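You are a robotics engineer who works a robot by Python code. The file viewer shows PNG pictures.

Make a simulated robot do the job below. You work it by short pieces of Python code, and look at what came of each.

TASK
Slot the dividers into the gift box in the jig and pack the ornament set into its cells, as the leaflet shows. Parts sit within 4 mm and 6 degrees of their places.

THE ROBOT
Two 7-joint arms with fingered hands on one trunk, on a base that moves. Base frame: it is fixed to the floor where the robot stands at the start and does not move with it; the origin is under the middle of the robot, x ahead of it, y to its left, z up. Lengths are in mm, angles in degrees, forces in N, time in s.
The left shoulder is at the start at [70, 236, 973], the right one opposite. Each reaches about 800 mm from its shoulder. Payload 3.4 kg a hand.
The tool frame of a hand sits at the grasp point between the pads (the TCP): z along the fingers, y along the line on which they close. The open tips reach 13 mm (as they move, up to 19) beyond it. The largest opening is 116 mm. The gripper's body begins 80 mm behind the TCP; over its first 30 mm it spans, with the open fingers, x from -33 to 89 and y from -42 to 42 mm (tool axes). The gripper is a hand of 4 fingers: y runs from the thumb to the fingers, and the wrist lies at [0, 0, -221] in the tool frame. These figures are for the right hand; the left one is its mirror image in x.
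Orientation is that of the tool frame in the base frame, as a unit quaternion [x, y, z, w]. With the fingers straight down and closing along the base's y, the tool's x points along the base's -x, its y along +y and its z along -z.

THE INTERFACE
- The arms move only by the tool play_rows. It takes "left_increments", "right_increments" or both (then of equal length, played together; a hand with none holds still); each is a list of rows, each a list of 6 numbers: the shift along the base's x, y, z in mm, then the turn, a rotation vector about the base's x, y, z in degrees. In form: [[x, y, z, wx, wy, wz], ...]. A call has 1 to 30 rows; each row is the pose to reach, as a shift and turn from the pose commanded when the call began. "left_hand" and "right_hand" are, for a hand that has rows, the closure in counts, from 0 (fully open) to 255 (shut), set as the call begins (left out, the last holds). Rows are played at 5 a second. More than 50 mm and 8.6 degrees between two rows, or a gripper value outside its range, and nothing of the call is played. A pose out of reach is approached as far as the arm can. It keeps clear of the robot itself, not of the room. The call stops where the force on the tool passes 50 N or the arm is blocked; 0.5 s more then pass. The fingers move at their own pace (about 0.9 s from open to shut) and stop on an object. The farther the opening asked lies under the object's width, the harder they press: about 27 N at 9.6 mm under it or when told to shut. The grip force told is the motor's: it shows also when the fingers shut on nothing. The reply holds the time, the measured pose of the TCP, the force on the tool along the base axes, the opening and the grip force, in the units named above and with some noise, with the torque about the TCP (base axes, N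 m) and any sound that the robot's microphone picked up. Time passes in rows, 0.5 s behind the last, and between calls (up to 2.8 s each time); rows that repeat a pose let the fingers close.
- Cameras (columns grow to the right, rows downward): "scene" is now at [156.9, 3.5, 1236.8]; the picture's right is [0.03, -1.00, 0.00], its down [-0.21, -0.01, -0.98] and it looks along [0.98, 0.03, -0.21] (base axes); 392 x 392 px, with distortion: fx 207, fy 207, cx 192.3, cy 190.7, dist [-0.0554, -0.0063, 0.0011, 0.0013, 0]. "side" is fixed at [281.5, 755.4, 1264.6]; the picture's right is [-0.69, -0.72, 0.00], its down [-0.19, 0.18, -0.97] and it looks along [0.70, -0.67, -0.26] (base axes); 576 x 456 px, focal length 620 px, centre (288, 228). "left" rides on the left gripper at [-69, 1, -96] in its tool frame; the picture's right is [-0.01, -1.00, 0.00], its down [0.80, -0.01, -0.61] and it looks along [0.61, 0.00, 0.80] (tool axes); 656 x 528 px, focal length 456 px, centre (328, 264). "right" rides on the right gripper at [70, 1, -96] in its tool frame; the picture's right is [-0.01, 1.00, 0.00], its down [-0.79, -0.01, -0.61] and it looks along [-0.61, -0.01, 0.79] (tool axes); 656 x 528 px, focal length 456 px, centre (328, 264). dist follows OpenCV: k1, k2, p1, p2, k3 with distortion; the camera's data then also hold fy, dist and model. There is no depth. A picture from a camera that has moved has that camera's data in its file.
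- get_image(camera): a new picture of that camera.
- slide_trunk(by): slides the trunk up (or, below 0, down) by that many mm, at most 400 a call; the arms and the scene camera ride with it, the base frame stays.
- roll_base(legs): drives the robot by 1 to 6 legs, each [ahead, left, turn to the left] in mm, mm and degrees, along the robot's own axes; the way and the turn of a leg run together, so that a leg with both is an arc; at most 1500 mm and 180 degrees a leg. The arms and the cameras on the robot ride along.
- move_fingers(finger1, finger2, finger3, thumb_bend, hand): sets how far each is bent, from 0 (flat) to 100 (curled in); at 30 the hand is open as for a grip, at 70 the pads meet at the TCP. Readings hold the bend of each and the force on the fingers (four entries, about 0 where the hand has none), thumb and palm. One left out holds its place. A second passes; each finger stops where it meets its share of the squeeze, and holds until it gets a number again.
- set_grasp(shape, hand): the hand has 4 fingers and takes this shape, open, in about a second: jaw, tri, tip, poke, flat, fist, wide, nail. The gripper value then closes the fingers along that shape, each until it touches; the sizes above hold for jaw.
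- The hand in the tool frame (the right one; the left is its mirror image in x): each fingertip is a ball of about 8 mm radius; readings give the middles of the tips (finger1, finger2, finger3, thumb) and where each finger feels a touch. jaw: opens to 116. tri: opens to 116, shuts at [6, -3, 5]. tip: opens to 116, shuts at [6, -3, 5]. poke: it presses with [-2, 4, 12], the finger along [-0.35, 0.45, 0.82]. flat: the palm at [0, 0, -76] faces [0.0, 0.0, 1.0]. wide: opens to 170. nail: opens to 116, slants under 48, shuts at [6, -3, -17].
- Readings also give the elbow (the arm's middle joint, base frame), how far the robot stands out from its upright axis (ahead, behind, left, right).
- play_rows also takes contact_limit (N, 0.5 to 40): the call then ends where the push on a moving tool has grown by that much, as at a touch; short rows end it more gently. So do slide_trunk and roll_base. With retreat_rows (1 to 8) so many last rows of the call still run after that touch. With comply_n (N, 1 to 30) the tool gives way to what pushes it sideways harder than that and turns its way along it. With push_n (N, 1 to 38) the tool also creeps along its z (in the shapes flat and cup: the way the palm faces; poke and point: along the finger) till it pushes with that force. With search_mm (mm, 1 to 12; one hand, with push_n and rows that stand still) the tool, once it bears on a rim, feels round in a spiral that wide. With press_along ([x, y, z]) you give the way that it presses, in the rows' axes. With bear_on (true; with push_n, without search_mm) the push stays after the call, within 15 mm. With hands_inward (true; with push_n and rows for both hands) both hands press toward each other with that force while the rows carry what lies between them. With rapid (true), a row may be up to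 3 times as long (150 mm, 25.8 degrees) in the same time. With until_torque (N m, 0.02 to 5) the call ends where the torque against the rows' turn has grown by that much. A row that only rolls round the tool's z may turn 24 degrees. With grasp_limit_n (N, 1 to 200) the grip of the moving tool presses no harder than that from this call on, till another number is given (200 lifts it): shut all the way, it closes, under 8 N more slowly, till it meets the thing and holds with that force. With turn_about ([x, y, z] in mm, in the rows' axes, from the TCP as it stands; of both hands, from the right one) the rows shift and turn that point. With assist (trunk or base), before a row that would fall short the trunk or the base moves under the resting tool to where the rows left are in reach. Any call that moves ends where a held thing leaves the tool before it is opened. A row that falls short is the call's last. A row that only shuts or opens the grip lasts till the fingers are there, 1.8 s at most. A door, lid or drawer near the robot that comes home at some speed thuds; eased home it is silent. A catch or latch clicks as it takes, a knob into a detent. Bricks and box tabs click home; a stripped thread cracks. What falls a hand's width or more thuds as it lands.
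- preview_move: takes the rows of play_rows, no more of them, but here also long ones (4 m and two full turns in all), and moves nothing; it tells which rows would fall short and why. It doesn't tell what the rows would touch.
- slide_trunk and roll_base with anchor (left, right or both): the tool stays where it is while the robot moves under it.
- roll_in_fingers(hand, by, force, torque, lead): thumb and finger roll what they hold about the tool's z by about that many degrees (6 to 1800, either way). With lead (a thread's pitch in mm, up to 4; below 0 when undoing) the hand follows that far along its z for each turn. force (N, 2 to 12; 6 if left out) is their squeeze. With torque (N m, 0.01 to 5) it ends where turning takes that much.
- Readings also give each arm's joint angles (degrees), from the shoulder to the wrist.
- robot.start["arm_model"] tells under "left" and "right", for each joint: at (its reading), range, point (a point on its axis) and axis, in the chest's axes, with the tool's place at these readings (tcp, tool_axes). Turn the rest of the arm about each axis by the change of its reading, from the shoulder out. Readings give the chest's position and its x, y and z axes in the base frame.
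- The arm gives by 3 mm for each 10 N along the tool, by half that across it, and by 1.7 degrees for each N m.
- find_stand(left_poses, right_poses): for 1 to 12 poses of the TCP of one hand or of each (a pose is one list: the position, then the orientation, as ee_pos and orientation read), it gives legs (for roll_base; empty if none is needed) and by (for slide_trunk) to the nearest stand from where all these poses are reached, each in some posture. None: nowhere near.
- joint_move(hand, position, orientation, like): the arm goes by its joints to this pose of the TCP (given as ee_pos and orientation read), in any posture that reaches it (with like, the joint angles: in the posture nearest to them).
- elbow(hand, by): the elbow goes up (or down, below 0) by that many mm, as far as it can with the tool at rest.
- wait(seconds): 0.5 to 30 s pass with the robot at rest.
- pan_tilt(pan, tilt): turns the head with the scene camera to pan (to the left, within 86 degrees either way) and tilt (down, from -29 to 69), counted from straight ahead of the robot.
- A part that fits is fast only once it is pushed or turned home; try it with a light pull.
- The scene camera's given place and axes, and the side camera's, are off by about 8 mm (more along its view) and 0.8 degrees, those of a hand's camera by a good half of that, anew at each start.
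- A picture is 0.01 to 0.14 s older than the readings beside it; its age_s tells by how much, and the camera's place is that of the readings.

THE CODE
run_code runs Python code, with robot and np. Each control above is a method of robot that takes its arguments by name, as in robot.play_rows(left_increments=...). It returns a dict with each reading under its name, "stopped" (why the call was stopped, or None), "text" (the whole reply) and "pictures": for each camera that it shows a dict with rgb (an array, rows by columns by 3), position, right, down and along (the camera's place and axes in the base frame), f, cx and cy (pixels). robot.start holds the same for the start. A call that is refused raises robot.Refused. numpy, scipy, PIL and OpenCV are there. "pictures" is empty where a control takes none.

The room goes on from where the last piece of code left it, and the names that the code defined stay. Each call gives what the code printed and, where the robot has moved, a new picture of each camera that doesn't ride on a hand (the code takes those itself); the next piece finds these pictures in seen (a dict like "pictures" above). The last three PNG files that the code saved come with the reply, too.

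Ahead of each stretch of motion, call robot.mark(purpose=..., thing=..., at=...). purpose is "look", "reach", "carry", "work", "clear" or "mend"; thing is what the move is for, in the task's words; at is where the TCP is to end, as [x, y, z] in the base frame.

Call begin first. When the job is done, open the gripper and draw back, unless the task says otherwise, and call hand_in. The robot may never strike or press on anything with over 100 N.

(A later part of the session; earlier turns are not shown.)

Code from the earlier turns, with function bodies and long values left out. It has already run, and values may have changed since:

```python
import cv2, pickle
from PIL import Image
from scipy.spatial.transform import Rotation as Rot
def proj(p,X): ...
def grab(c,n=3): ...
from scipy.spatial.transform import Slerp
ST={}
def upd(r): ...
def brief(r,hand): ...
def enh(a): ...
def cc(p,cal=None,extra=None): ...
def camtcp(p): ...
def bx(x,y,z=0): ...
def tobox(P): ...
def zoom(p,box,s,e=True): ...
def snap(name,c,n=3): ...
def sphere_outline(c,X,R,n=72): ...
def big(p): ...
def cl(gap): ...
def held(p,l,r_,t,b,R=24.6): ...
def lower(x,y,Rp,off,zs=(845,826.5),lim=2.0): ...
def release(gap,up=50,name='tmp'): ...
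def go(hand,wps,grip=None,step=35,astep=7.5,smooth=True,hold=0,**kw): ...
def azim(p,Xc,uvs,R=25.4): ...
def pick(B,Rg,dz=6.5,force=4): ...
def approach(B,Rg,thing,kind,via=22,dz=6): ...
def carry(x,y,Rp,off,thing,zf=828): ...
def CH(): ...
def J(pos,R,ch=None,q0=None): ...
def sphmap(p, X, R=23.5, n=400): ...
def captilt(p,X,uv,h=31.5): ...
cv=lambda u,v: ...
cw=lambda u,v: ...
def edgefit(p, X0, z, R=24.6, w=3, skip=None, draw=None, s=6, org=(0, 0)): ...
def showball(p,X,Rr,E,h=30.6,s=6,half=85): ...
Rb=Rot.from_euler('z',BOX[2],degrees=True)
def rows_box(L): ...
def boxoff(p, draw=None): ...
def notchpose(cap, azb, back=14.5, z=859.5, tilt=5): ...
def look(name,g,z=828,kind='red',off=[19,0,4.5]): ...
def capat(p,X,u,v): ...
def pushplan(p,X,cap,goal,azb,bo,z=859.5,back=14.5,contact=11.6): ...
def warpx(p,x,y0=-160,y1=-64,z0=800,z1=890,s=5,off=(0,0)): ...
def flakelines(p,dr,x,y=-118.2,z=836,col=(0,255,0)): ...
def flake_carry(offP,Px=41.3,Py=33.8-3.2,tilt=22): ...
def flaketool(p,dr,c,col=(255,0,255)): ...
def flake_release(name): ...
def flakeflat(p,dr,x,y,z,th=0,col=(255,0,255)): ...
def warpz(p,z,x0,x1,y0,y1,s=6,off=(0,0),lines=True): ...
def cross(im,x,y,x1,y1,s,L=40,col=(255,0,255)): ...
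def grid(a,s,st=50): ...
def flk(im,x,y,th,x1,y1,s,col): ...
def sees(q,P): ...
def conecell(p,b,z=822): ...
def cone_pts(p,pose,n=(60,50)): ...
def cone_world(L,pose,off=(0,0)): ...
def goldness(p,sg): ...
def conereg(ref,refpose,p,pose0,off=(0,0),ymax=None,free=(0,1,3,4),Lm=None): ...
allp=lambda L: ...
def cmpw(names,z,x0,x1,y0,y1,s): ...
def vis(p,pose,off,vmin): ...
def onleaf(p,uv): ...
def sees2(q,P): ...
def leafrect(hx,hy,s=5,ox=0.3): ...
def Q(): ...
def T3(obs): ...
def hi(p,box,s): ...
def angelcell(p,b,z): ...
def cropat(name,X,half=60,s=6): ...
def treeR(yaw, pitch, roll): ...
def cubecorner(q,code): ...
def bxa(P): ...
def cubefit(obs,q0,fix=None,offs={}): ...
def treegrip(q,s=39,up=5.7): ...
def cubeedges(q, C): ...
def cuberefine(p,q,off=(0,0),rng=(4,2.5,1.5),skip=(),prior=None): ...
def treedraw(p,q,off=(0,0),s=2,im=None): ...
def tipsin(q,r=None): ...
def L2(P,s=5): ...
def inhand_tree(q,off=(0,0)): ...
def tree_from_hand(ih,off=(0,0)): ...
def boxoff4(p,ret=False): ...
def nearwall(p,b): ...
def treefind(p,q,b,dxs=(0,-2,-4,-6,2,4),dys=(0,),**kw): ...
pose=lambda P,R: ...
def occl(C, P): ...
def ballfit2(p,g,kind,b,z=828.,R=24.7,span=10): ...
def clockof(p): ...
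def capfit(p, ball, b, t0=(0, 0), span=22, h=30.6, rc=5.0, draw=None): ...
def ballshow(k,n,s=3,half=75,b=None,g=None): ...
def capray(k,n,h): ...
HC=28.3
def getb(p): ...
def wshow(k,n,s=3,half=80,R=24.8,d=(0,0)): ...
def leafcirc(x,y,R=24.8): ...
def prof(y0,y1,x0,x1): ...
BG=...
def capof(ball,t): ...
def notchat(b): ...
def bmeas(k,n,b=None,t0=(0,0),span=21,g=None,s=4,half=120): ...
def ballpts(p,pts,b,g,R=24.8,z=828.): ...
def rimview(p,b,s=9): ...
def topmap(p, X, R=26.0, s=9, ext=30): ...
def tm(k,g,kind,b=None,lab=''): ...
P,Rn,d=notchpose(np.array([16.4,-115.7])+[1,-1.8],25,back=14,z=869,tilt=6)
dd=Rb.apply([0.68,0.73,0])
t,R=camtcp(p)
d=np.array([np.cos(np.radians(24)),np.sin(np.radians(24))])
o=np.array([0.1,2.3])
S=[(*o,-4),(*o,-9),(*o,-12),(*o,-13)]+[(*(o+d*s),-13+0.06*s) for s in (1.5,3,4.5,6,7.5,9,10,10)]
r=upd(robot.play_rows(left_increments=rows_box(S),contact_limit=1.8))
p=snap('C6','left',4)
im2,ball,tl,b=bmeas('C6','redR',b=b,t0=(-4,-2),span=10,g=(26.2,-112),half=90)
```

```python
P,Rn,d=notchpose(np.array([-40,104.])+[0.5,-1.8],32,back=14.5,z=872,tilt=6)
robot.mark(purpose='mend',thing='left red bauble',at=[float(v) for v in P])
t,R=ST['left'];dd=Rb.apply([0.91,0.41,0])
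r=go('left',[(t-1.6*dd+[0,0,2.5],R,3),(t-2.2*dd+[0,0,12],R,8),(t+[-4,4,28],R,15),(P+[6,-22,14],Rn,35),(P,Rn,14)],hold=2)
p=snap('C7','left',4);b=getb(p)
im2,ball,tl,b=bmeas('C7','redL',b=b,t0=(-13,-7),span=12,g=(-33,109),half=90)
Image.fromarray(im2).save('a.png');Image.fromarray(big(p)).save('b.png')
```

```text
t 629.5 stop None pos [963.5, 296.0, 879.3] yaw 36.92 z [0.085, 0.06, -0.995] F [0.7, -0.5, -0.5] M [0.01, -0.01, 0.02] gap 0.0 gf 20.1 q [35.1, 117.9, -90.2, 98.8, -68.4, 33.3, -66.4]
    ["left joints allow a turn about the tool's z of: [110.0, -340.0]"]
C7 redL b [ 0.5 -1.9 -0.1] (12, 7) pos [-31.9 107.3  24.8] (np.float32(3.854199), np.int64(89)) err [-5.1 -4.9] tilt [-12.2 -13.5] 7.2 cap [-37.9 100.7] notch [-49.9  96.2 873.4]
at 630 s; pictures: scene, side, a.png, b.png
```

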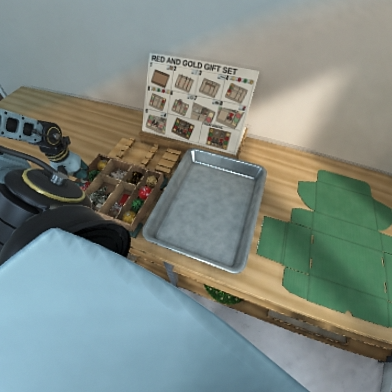

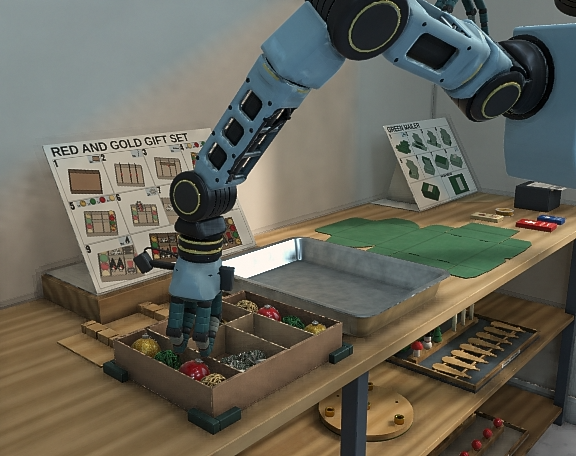

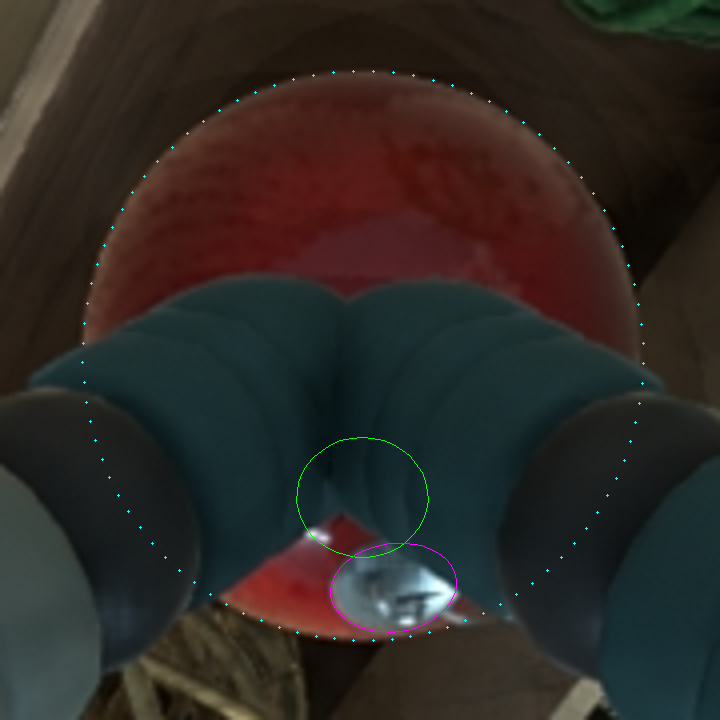

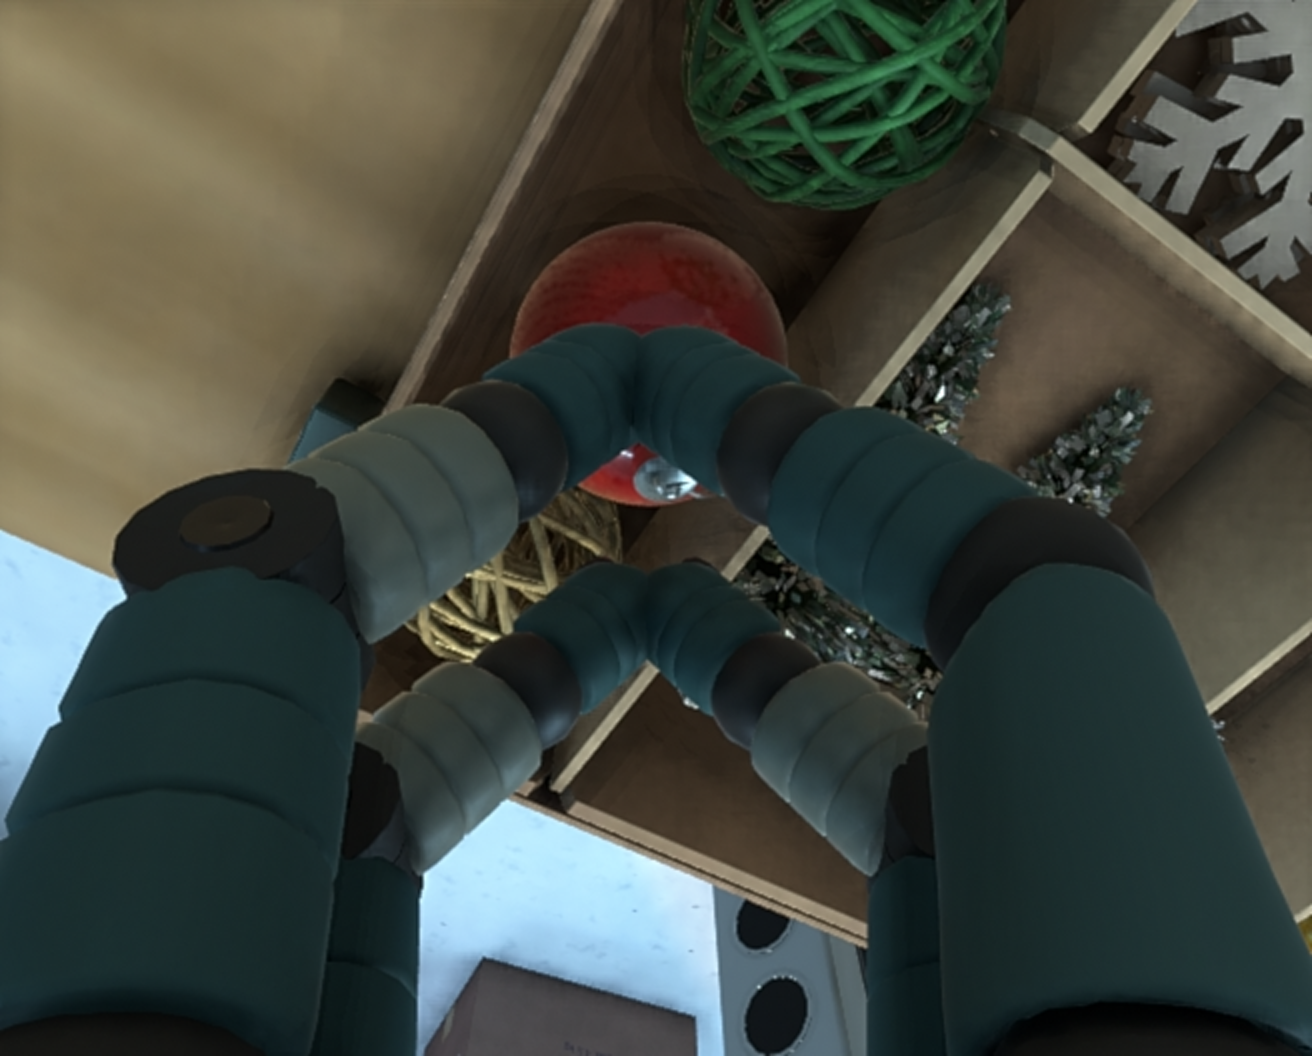

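```python
S=[(0.8,-1.3,-3),(1.5,-2.4,-7),(1.5,-2.4,-9.5),(1.5,-2.4,-9.5)]
r=upd(robot.play_rows(left_increments=rows_box(S),contact_limit=1.8));brief(r,'left')
p=snap('C8','left',4);b=getb(p)
im2,ball,tl,b=bmeas('C8','redL',b=b,t0=(-13,-12),span=10,g=(-32,107.5),half=90)
Image.fromarray(im2).save('a.png');Image.fromarray(big(p)).save('b.png')
```

```text
t 630.6 stop None pos [964.4, 294.7, 868.7] yaw 36.92 z [0.085, 0.06, -0.995] F [-0.3, 0.1, 0.0] M [-0.02, 0.02, 0.02] gap 0.0 gf 19.4 q [34.4, 116.2, -90.7, 98.0, -69.1, 32.0, -65.5]
    ["left joints allow a turn about the tool's z of: [110.0, -340.0]"]
C8 redL b [ 0.3 -1.6 -0. ] (13, 6) pos [-32.3 107.3  24.8] (np.float32(3.4921935), np.int64(99)) err [-5.5 -4.9] tilt [-10.8 -14. ] 7.7 cap [-37.6 100.5] notch [-49.4  94.7 863.4]
at 631 s; pictures: scene, side, a.png, b.png
```

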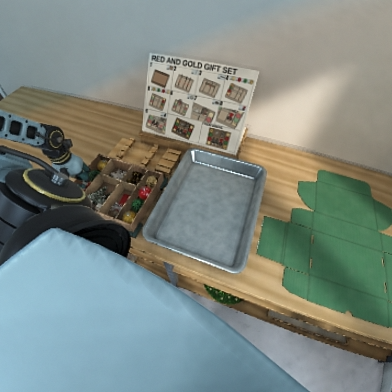

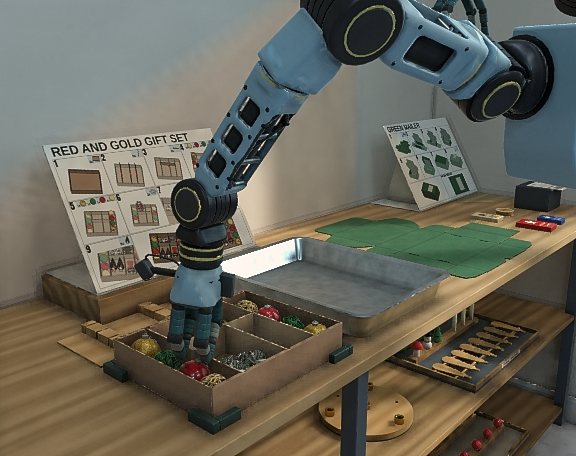

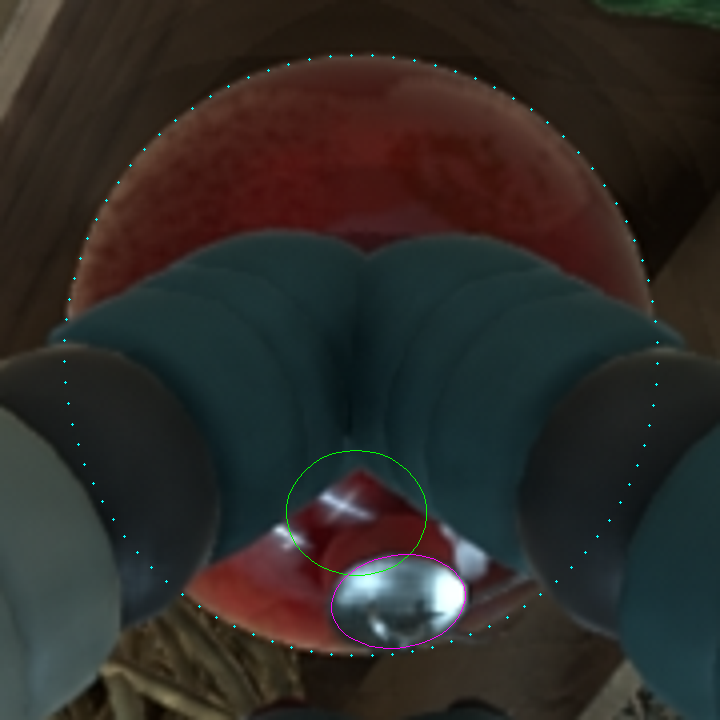

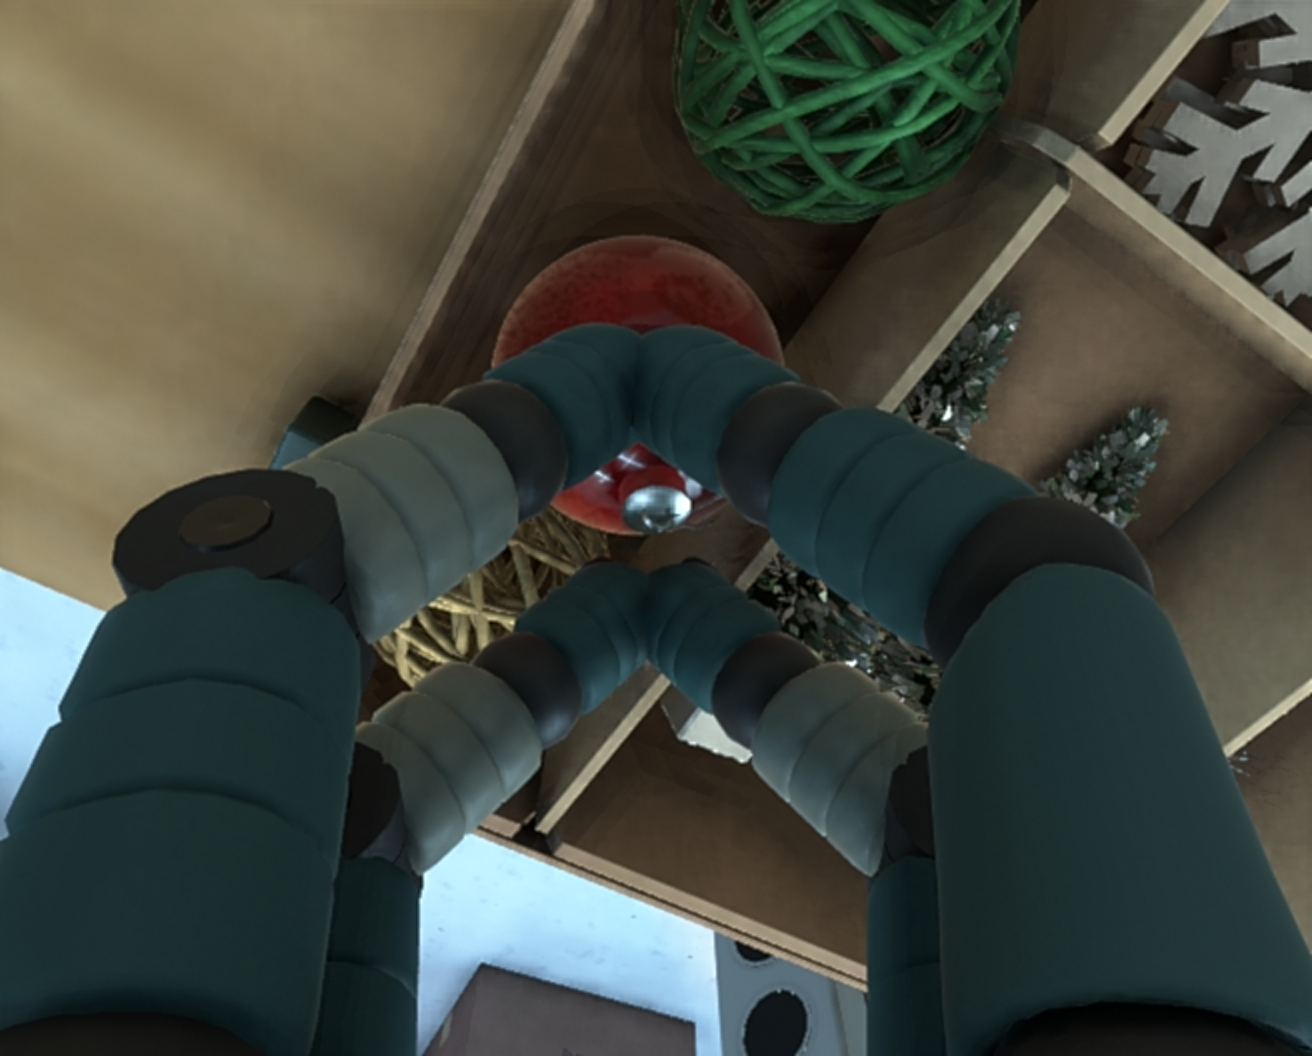

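```python
d=np.array([np.cos(np.radians(48.5)),np.sin(np.radians(48.5))]);o=np.array([1.0,-1.6])
S=[(*(o*0.7),-1.8),(*o,-3.2),(*(o+d*0.6),-3.9)]+[(*(o+d*s),-3.9+0.05*s) for s in (2,3.5,5,6.5,8,9.5,11,12,12)]
r=upd(robot.play_rows(left_increments=rows_box(S),contact_limit=1.8));brief(r,'left')
p=snap('C9','left',4);b=getb(p)
im2,ball,tl,b=bmeas('C9','redL',b=b,t0=(-4,-4),span=10,g=(-28.5,111),half=90)
Image.fromarray(im2).save('a.png');Image.fromarray(big(p)).save('b.png')
```

```text
t 633.2 stop None pos [971.8, 300.5, 866.3] yaw 36.92 z [0.085, 0.06, -0.995] F [0.3, 0.5, -0.2] M [0.0, -0.01, -0.03] gap 0.0 gf 20.1 q [34.9, 114.3, -90.5, 95.0, -67.9, 33.0, -67.0]
    ["left joints allow a turn about the tool's z of: [110.0, -330.0]"]
C9 redL b [ 0.5 -2.3 -0.2] (15, 6) pos [-28.9 110.6  24.8] (np.float32(3.5028608), np.int64(71)) err [-2.1 -1.6] tilt [-3.2 -7. ] 5.3 cap [-30.5 107.1] notch [-40.7 100.9 860.4]
at 633 s; pictures: scene, side, a.png, b.png
```

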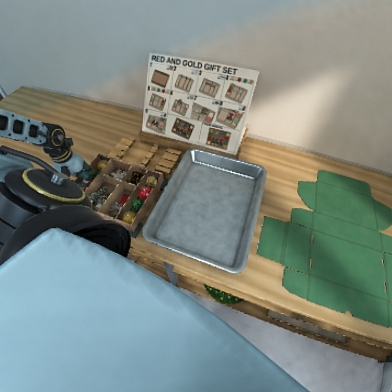

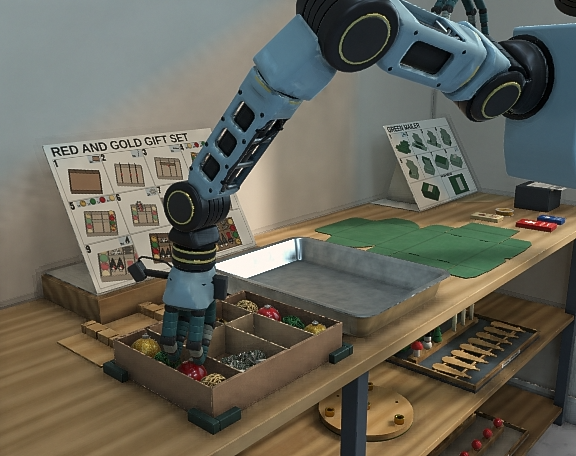

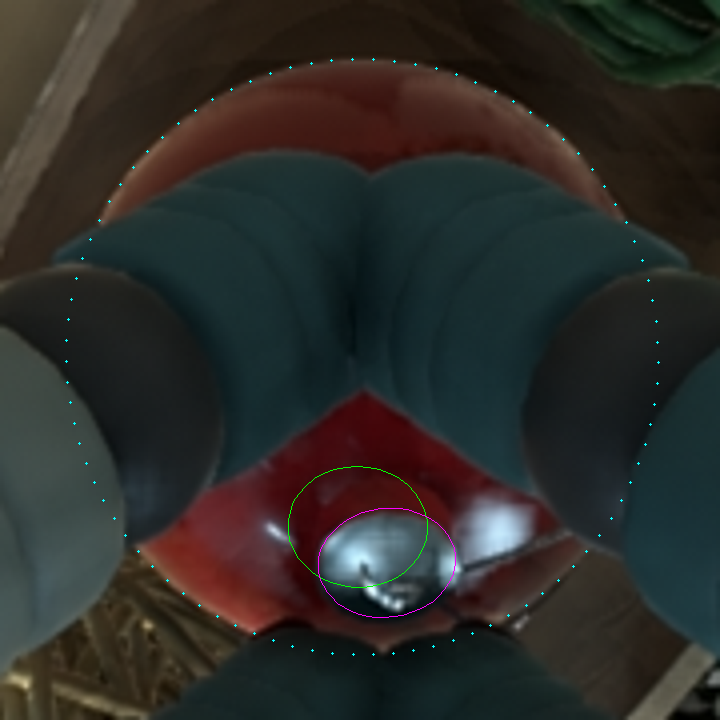

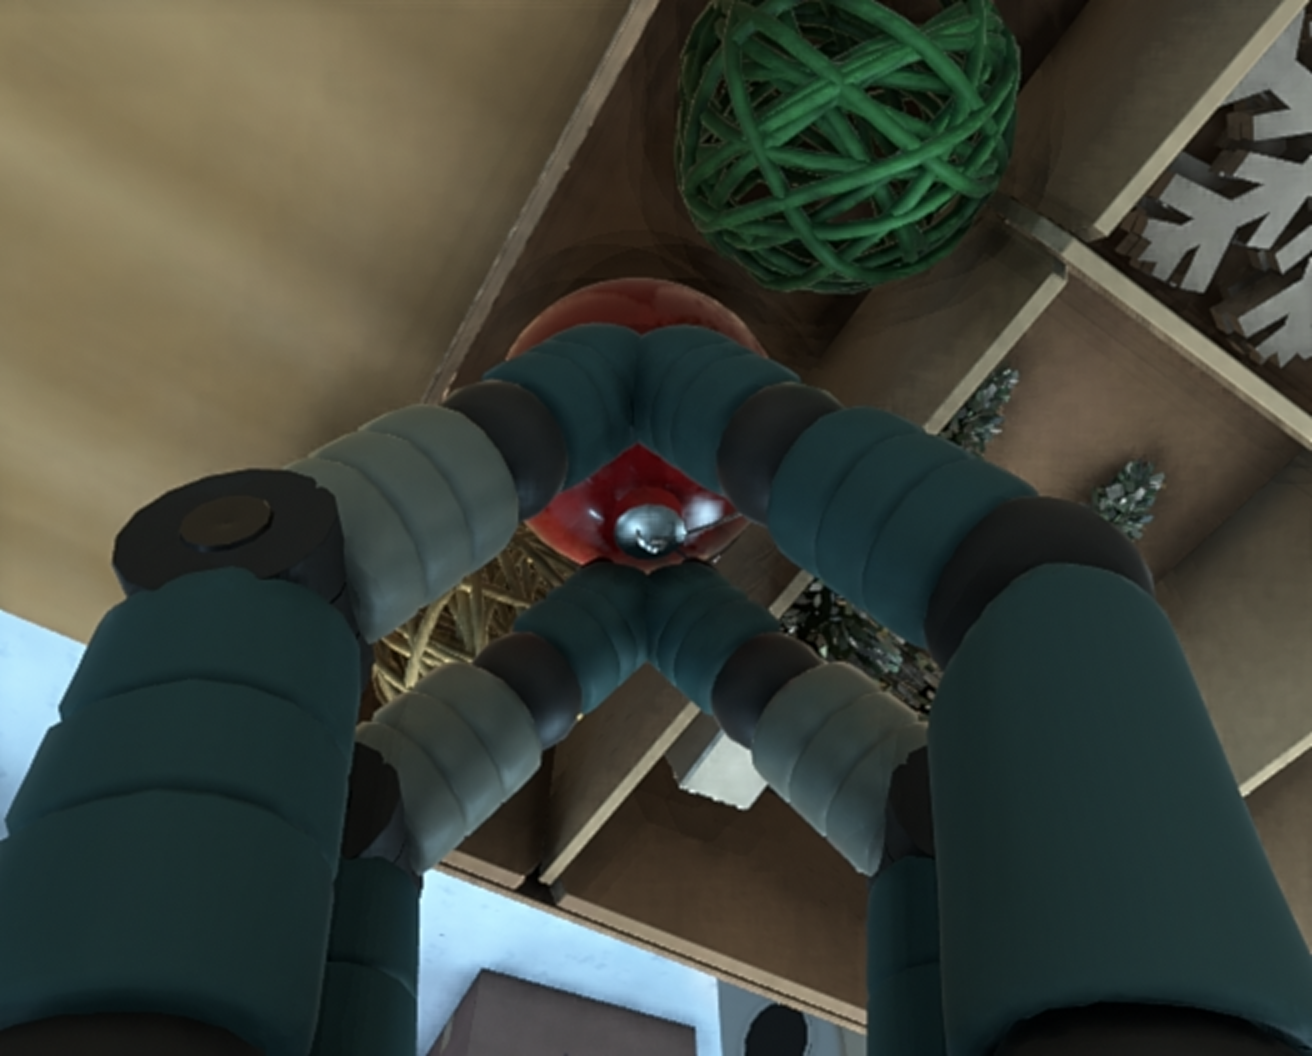

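```python
e=np.array([2.9,5.6])
S=[(*(e*s),-0.3*s) for s in (.25,.5,.75,1,1)]
r=upd(robot.play_rows(left_increments=rows_box(S),contact_limit=1.8));brief(r,'left')
p=snap('C10','left',4);b=getb(p)
im2,ball,tl,b=bmeas('C10','redL',b=b,t0=(0,-2),span=8,g=(-27.5,113),half=90)
Image.fromarray(im2).save('a.png');Image.fromarray(big(p)).save('b.png')
```

```text
t 635.0 stop stopped in row 5 (left hand): the force on the tool changed by as much as was asked; the commanded pose now lies on the row's line, as far along as the tool got pos [974.0, 306.9, 865.0] yaw 36.92 z [0.085, 0.06, -0.995] F [-0.4, 0.0, 0.6] M [-0.01, 0.0, 0.0] gap 0.0 gf 20.5 q [35.6, 113.6, -90.9, 93.0, -66.5, 33.8, -69.0]
    ["left joints allow a turn about the tool's z of: [100.0, -330.0]", "stopped in row 5 (left hand): the force on the tool changed by as much as was asked; the commanded pose now lies on the row's line, as far along as the tool got"]
C10 redL b [ 0.3 -2.1 -0. ] (17, 5) pos [-27.3 114.1  24.7] (np.float32(3.4288478), np.int64(53)) err [-0.5  1.9] tilt [-0.2  1. ] 8.5 cap [-27.4 114.6] notch [-38.  107.3 859.4]
at 635 s; pictures: scene, side, a.png, b.png
```

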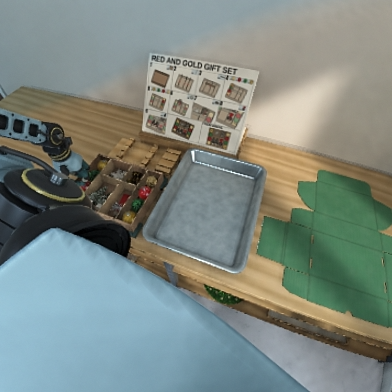

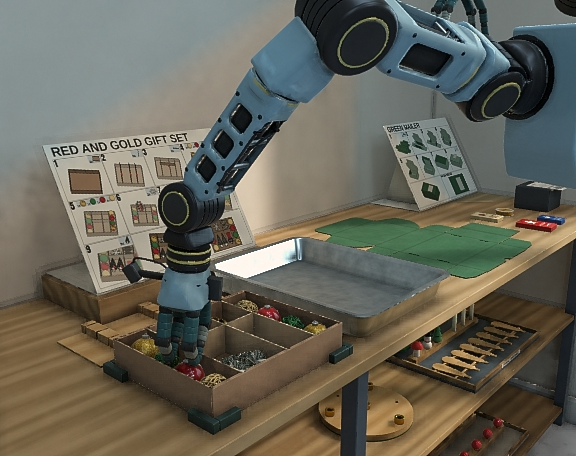

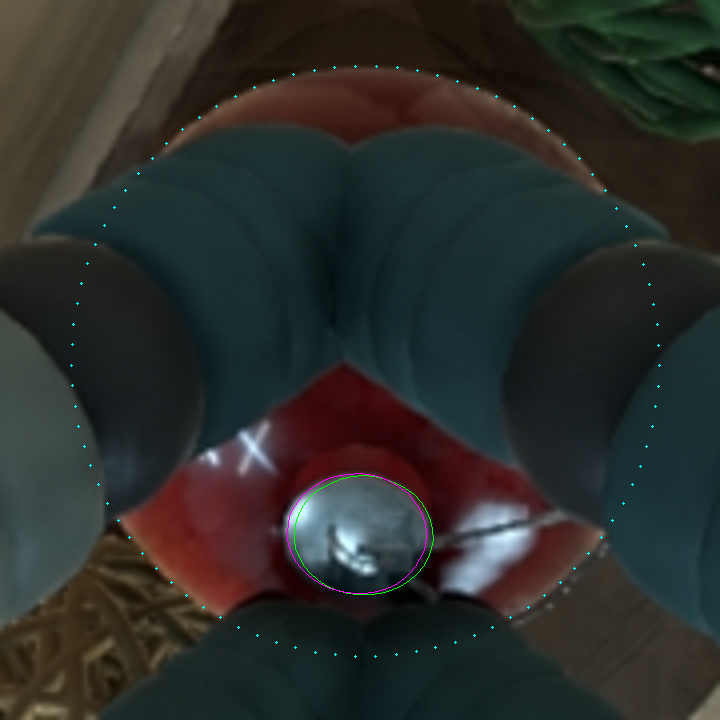

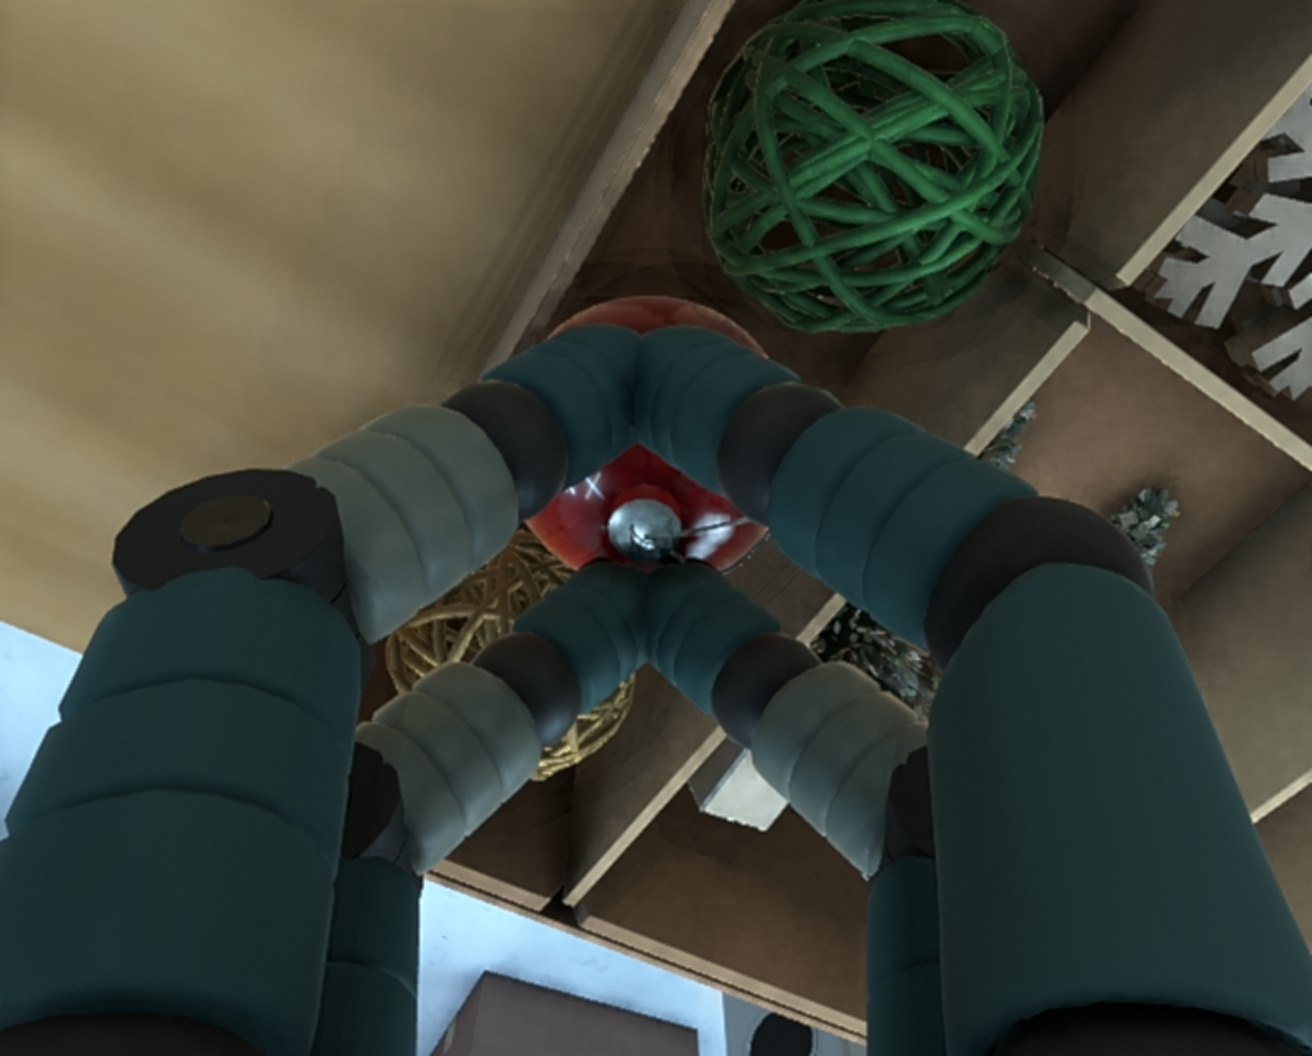

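```python
def sideballs(k,n=6):
    ps=snap(k,'side',n);c=cc(ps);ims=[]
    for nm in('goldL','redL','redR','goldR'):
        g=BG[nm][0];X=bx(g[0]+1,g[1]-2,828);q=proj(c,X);x0,y0=int(q[0]-24),int(q[1]-28);s=10
        im=np.array(zoom(ps,(x0,y0,x0+48,y0+48),s,True)).copy()
        for e in sphere_outline(c,X,24.8,60):cv2.circle(im,tuple(map(int,(e-[x0,y0]+.5)*s)),1,(0,255,255),-1)
        for d,col in(((0,0),(0,255,0)),((5,0),(255,0,255)),((0,5),(255,255,0))):
            e=proj(c,bx(g[0]+1+d[0],g[1]-2+d[1],828+HC));cv2.circle(im,tuple(map(int,(e-[x0,y0]+.5)*s)),3,col,-1)
        ims.append(im)
    return np.vstack([np.hstack(ims[:2]),np.hstack(ims[2:])])
Image.fromarray(sideballs('SD22')).save('a.png')
Image.fromarray(np.hstack([wshow('C10','greenL',s=3,half=110),wshow('C9','greenL',s=3,half=110)])).save('b.png')
```

```text
at 635 s; pictures: a.png, b.png
```

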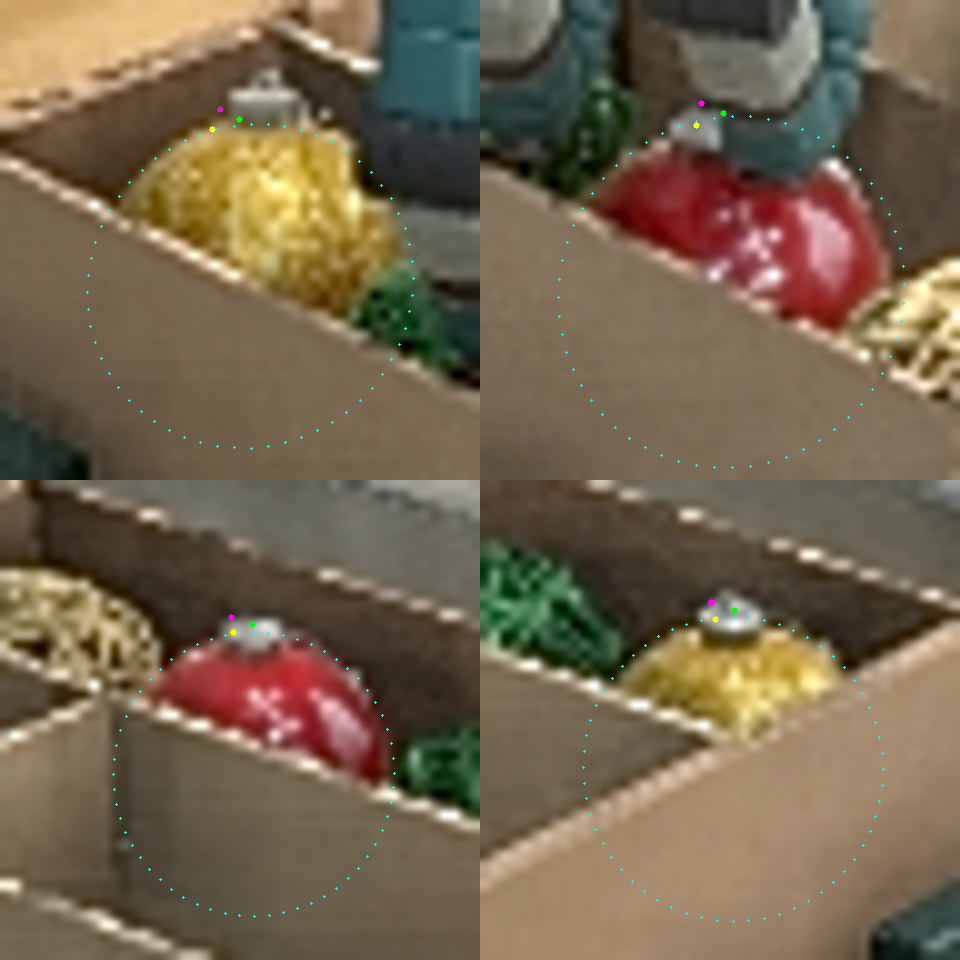

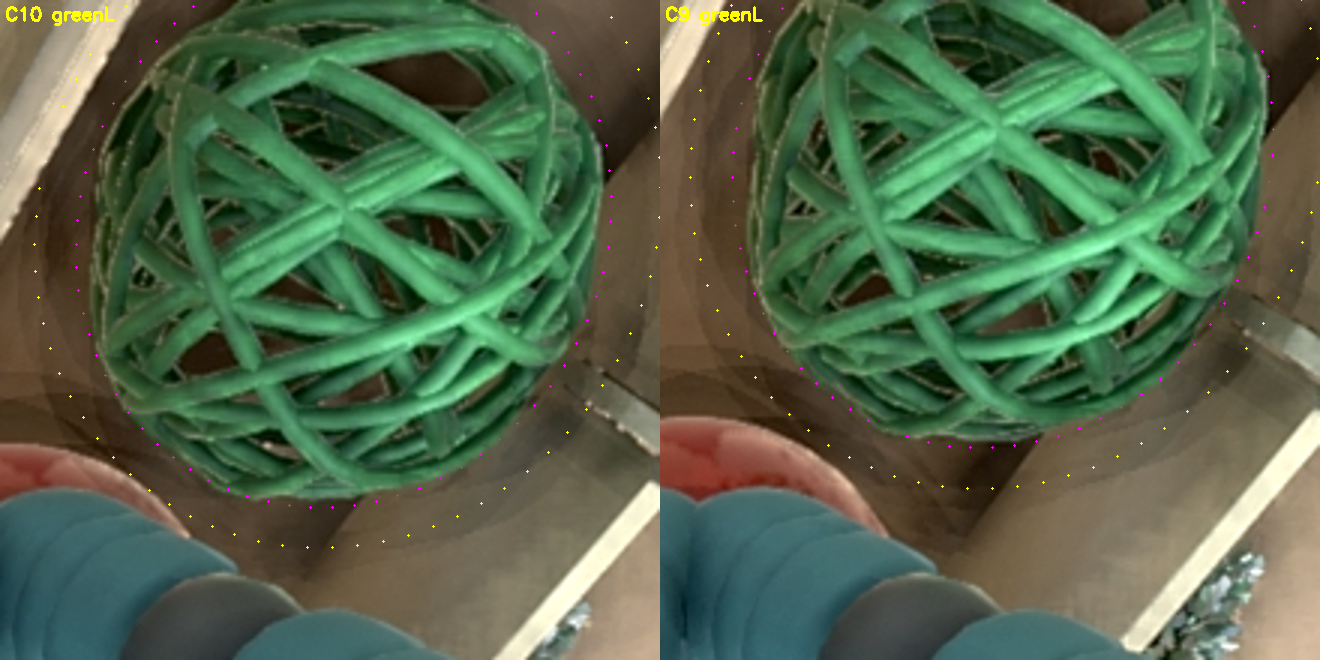

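```python
P,Rn,d=notchpose(np.array([86,104.4])+[0.5,-2.0],118,back=14,z=872,tilt=9)
robot.mark(purpose='mend',thing='left gold bauble',at=[float(v) for v in P])
t,R=ST['left'];dd=Rb.apply([0.75,0.66,0])
Rm=Slerp([0,1],Rot.concatenate([R,Rn]))(0.88)
r=go('left',[(t-1.8*dd+[0,0,1.5],R,2.3),(t-2.4*dd+[0,0,11],R,8),(t+[0,-2,27],R,15),(P+[-8,0,14],Rm,30),(P,Rn,12)],hold=2,astep=8)
p=snap('C11','left',4);b=getb(p)
im2,ball,tl,b=bmeas('C11','goldL',b=b,t0=(4,-7),span=12,g=(83.5,109),half=90)
Image.fromarray(im2).save('a.png');Image.fromarray(big(p)).save('b.png')
```

```text
t 638.8 stop None pos [1080.0, 308.9, 879.8] yaw 123.21 z [-0.087, 0.129, -0.988] F [-0.2, 0.5, 0.1] M [0.02, -0.03, 0.0] gap 0.0 gf 20.2 q [22.9, 92.4, -55.2, 69.0, -84.2, 64.6, 26.1]
    ["left joints allow a turn about the tool's z of: [190.0, -140.0]"]
C11 goldL b [ 1.  -1.9 -0.1] (9, 1) pos [ 82.8 107.7  24.8] (np.float32(3.9618793), np.int64(90)) err [ 0.8 -4.5] tilt [  9.  -12.5] 6.4 cap [ 87.2 101.5] notch [ 90.4  93.4 872.5]
at 639 s; pictures: scene, side, a.png, b.png
```

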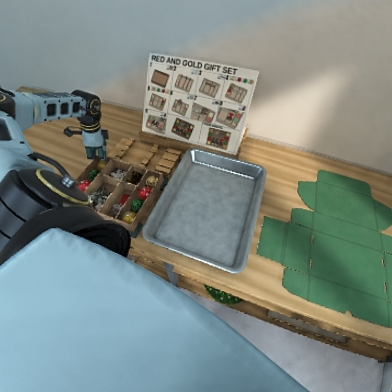

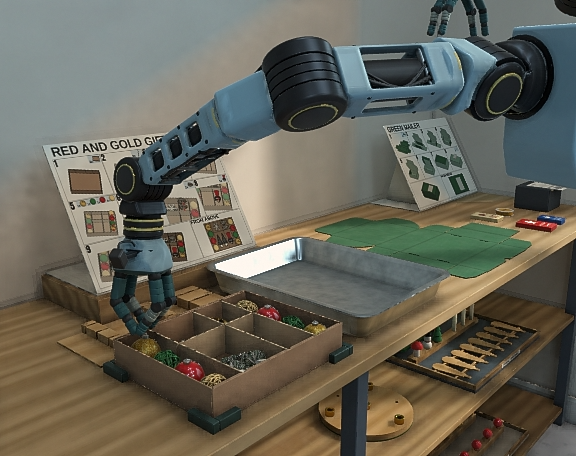

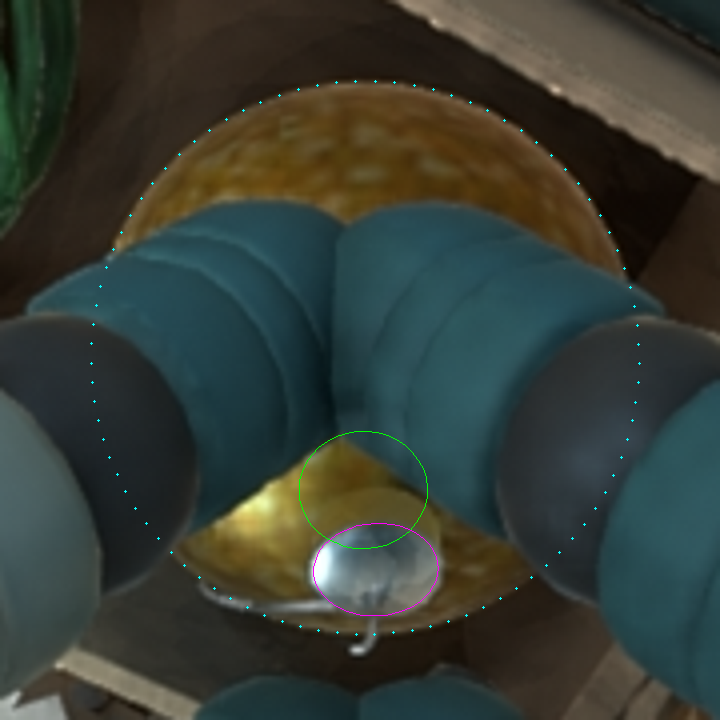

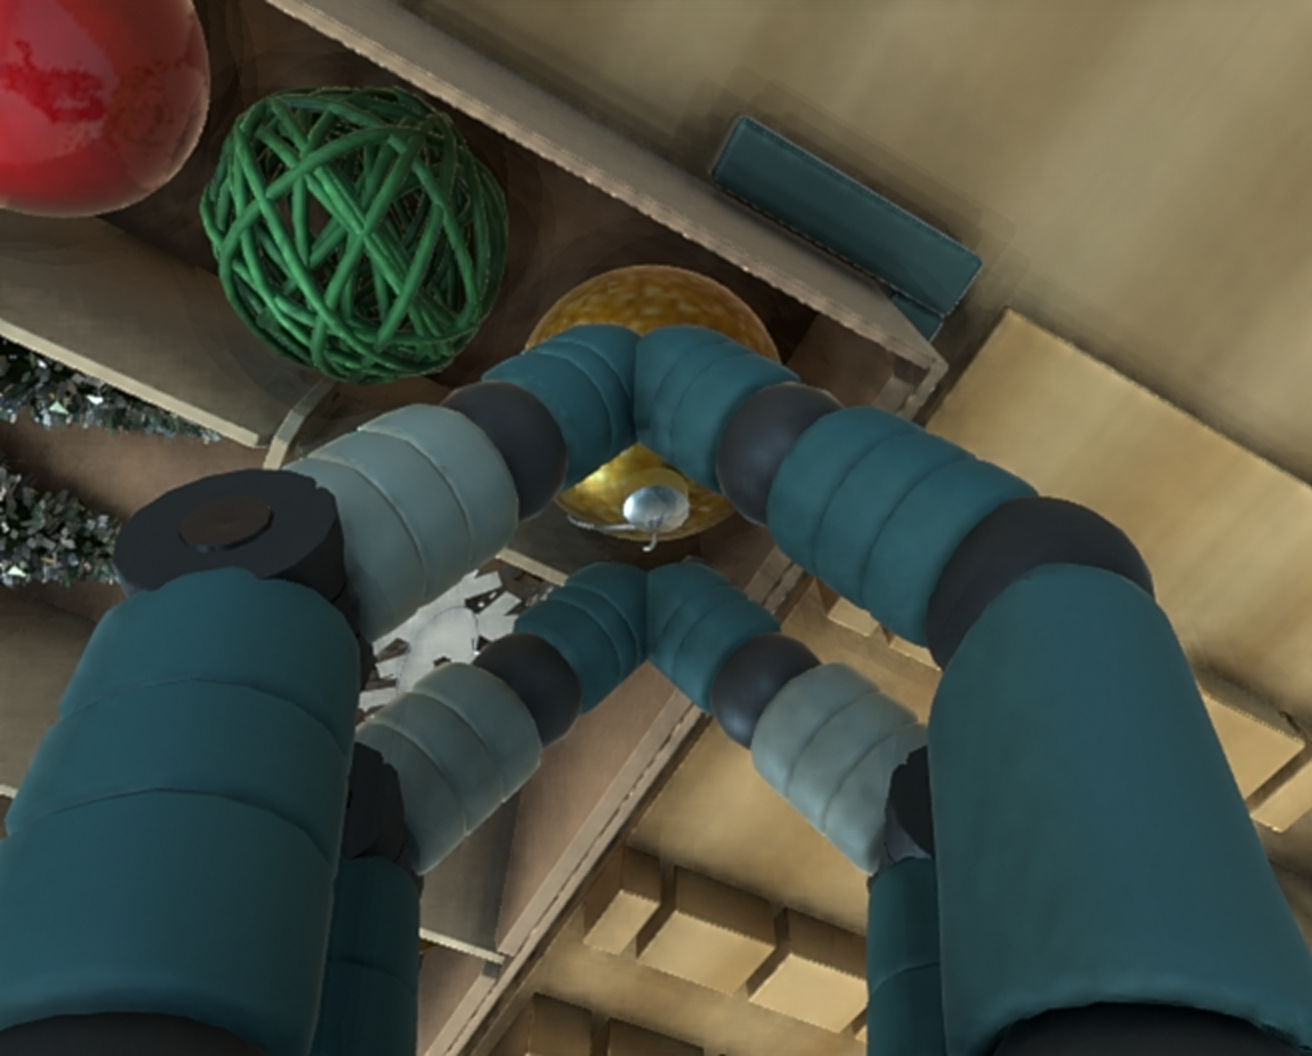

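```python
S=[(0.8,-0.7,-3),(1.4,-1.3,-6.5),(1.4,-1.3,-8.5),(1.4,-1.3,-8.5)]
r=upd(robot.play_rows(left_increments=rows_box(S),contact_limit=1.8));brief(r,'left')
p=snap('C12','left',4);b=getb(p)
im2,ball,tl,b=bmeas('C12','goldL',b=b,t0=(8,-12),span=10,g=(83,108),half=90)
Image.fromarray(im2).save('a.png')
def farview(p,b,s=8):
    im=enh(warpz(p,855,15,122,65,150,s=s,off=b[:2]))
    cv2.line(im,(int((150-140.5)*s),0),(int((150-140.5)*s),2000),(0,255,255),1)
    cv2.line(im,(0,int((122-108.8)*s)),(2000,int((122-108.8)*s)),(0,255,255),1)
    im2=enh(warpz(p,852.7,15,122,65,100,s=s,off=b[:2]))
    for y in(81-1.3,81+1.3):cv2.line(im2,(int((100-y)*s),0),(int((100-y)*s),2000),(0,255,255),1)
    for x in(30.8-1.3,30.8+1.3):cv2.line(im2,(0,int((122-x)*s)),(2000,int((122-x)*s)),(0,255,255),1)
    return np.hstack([im,im2])
Image.fromarray(farview(p,b)).save('b.png')
```

```text
t 639.9 stop None pos [1082.6, 306.8, 871.9] yaw 123.12 z [-0.084, 0.129, -0.988] F [0.0, -0.2, -0.7] M [0.0, -0.02, -0.04] gap 0.0 gf 19.6 q [23.1, 90.6, -54.8, 67.5, -85.3, 64.6, 26.0]
    ["left joints allow a turn about the tool's z of: [190.0, -140.0]"]
C12 goldL b [ 1.  -2.2 -0. ] (9, 1) pos [ 83.3 107.7  24.8] (np.float32(3.741998), np.int64(96)) err [ 1.3 -4.5] tilt [  9.  -12.5] 5.8 cap [ 87.7 101.6] notch [ 94.   91.7 865.1]
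at 640 s; pictures: scene, side, a.png, b.png
```

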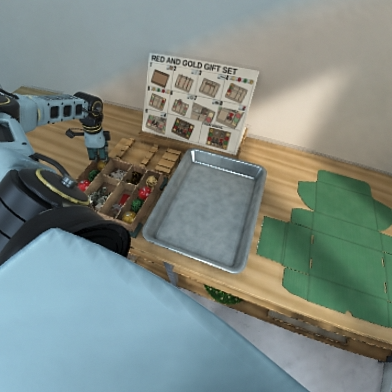

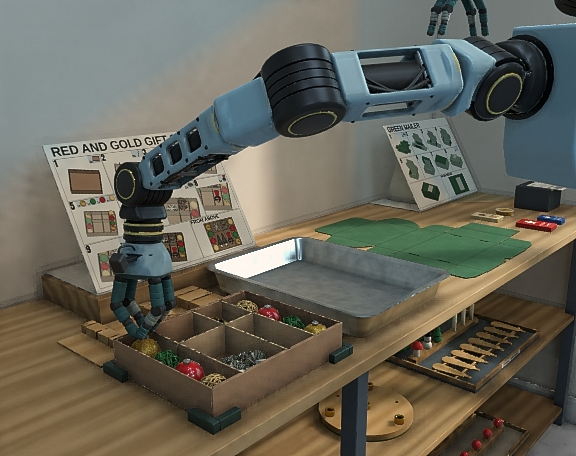

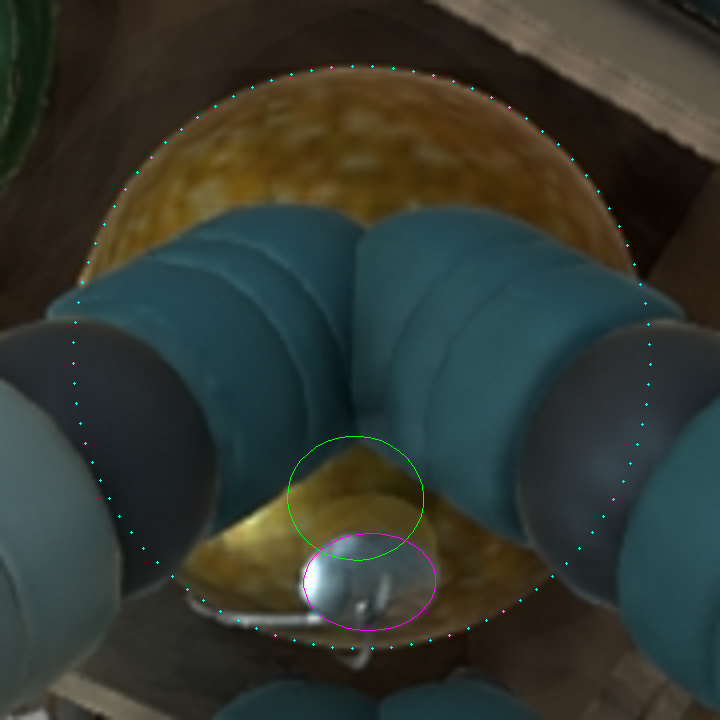

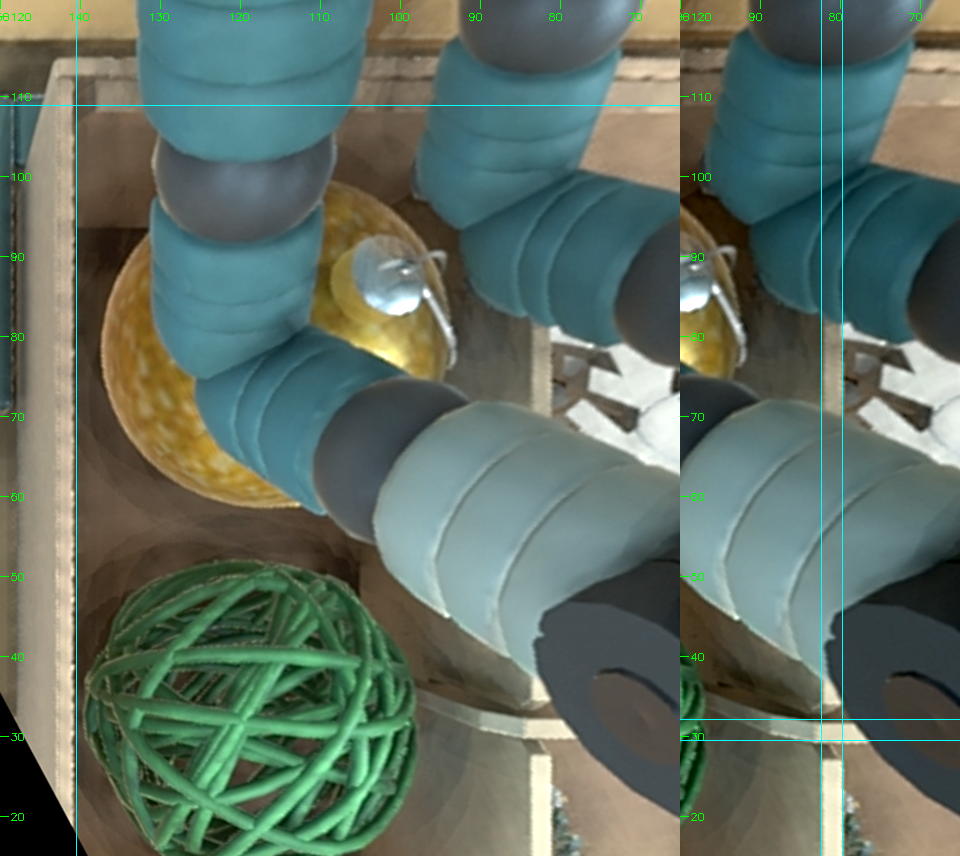

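```python
d=np.array([np.cos(np.radians(119.5)),np.sin(np.radians(119.5))]);o=np.array([-0.7,-0.2])
S=[(*o,-2),(*(o+d*0.4),-3.7),(*(o+d*1.2),-4.7)]+[(*(o+d*s),-4.9+0.04*s) for s in (2.5,4,5.5,7,8.5,9.7,9.7)]
r=upd(robot.play_rows(left_increments=rows_box(S),contact_limit=1.8));brief(r,'left')
p=snap('C13','left',4);b=getb(p)
im2,ball,tl,b=bmeas('C13','goldL',b=b,t0=(4,-4),span=10,g=(81,111.5),half=90)
Image.fromarray(im2).save('a.png');Image.fromarray(farview(p,b)).save('b.png')
```

```text
t 642.1 stop None pos [1077.5, 313.1, 865.6] yaw 123.12 z [-0.084, 0.129, -0.988] F [-1.1, 0.1, 0.3] M [-0.03, -0.02, 0.0] gap 0.0 gf 20.2 q [22.1, 90.7, -55.6, 66.6, -83.9, 63.2, 24.7]
    ["left joints allow a turn about the tool's z of: [190.0, -140.0]"]
C13 goldL b [ 1.  -2.6 -0. ] (7, 0) pos [ 83.5 115.6  24.5] (np.float32(2.1145763), np.int64(38)) err [1.5 3.4] tilt [  0.5 -11.8] 7.2 cap [ 83.7 109.8] notch [ 89.2  99.2 860. ]
at 642 s; pictures: scene, side, a.png, b.png
```

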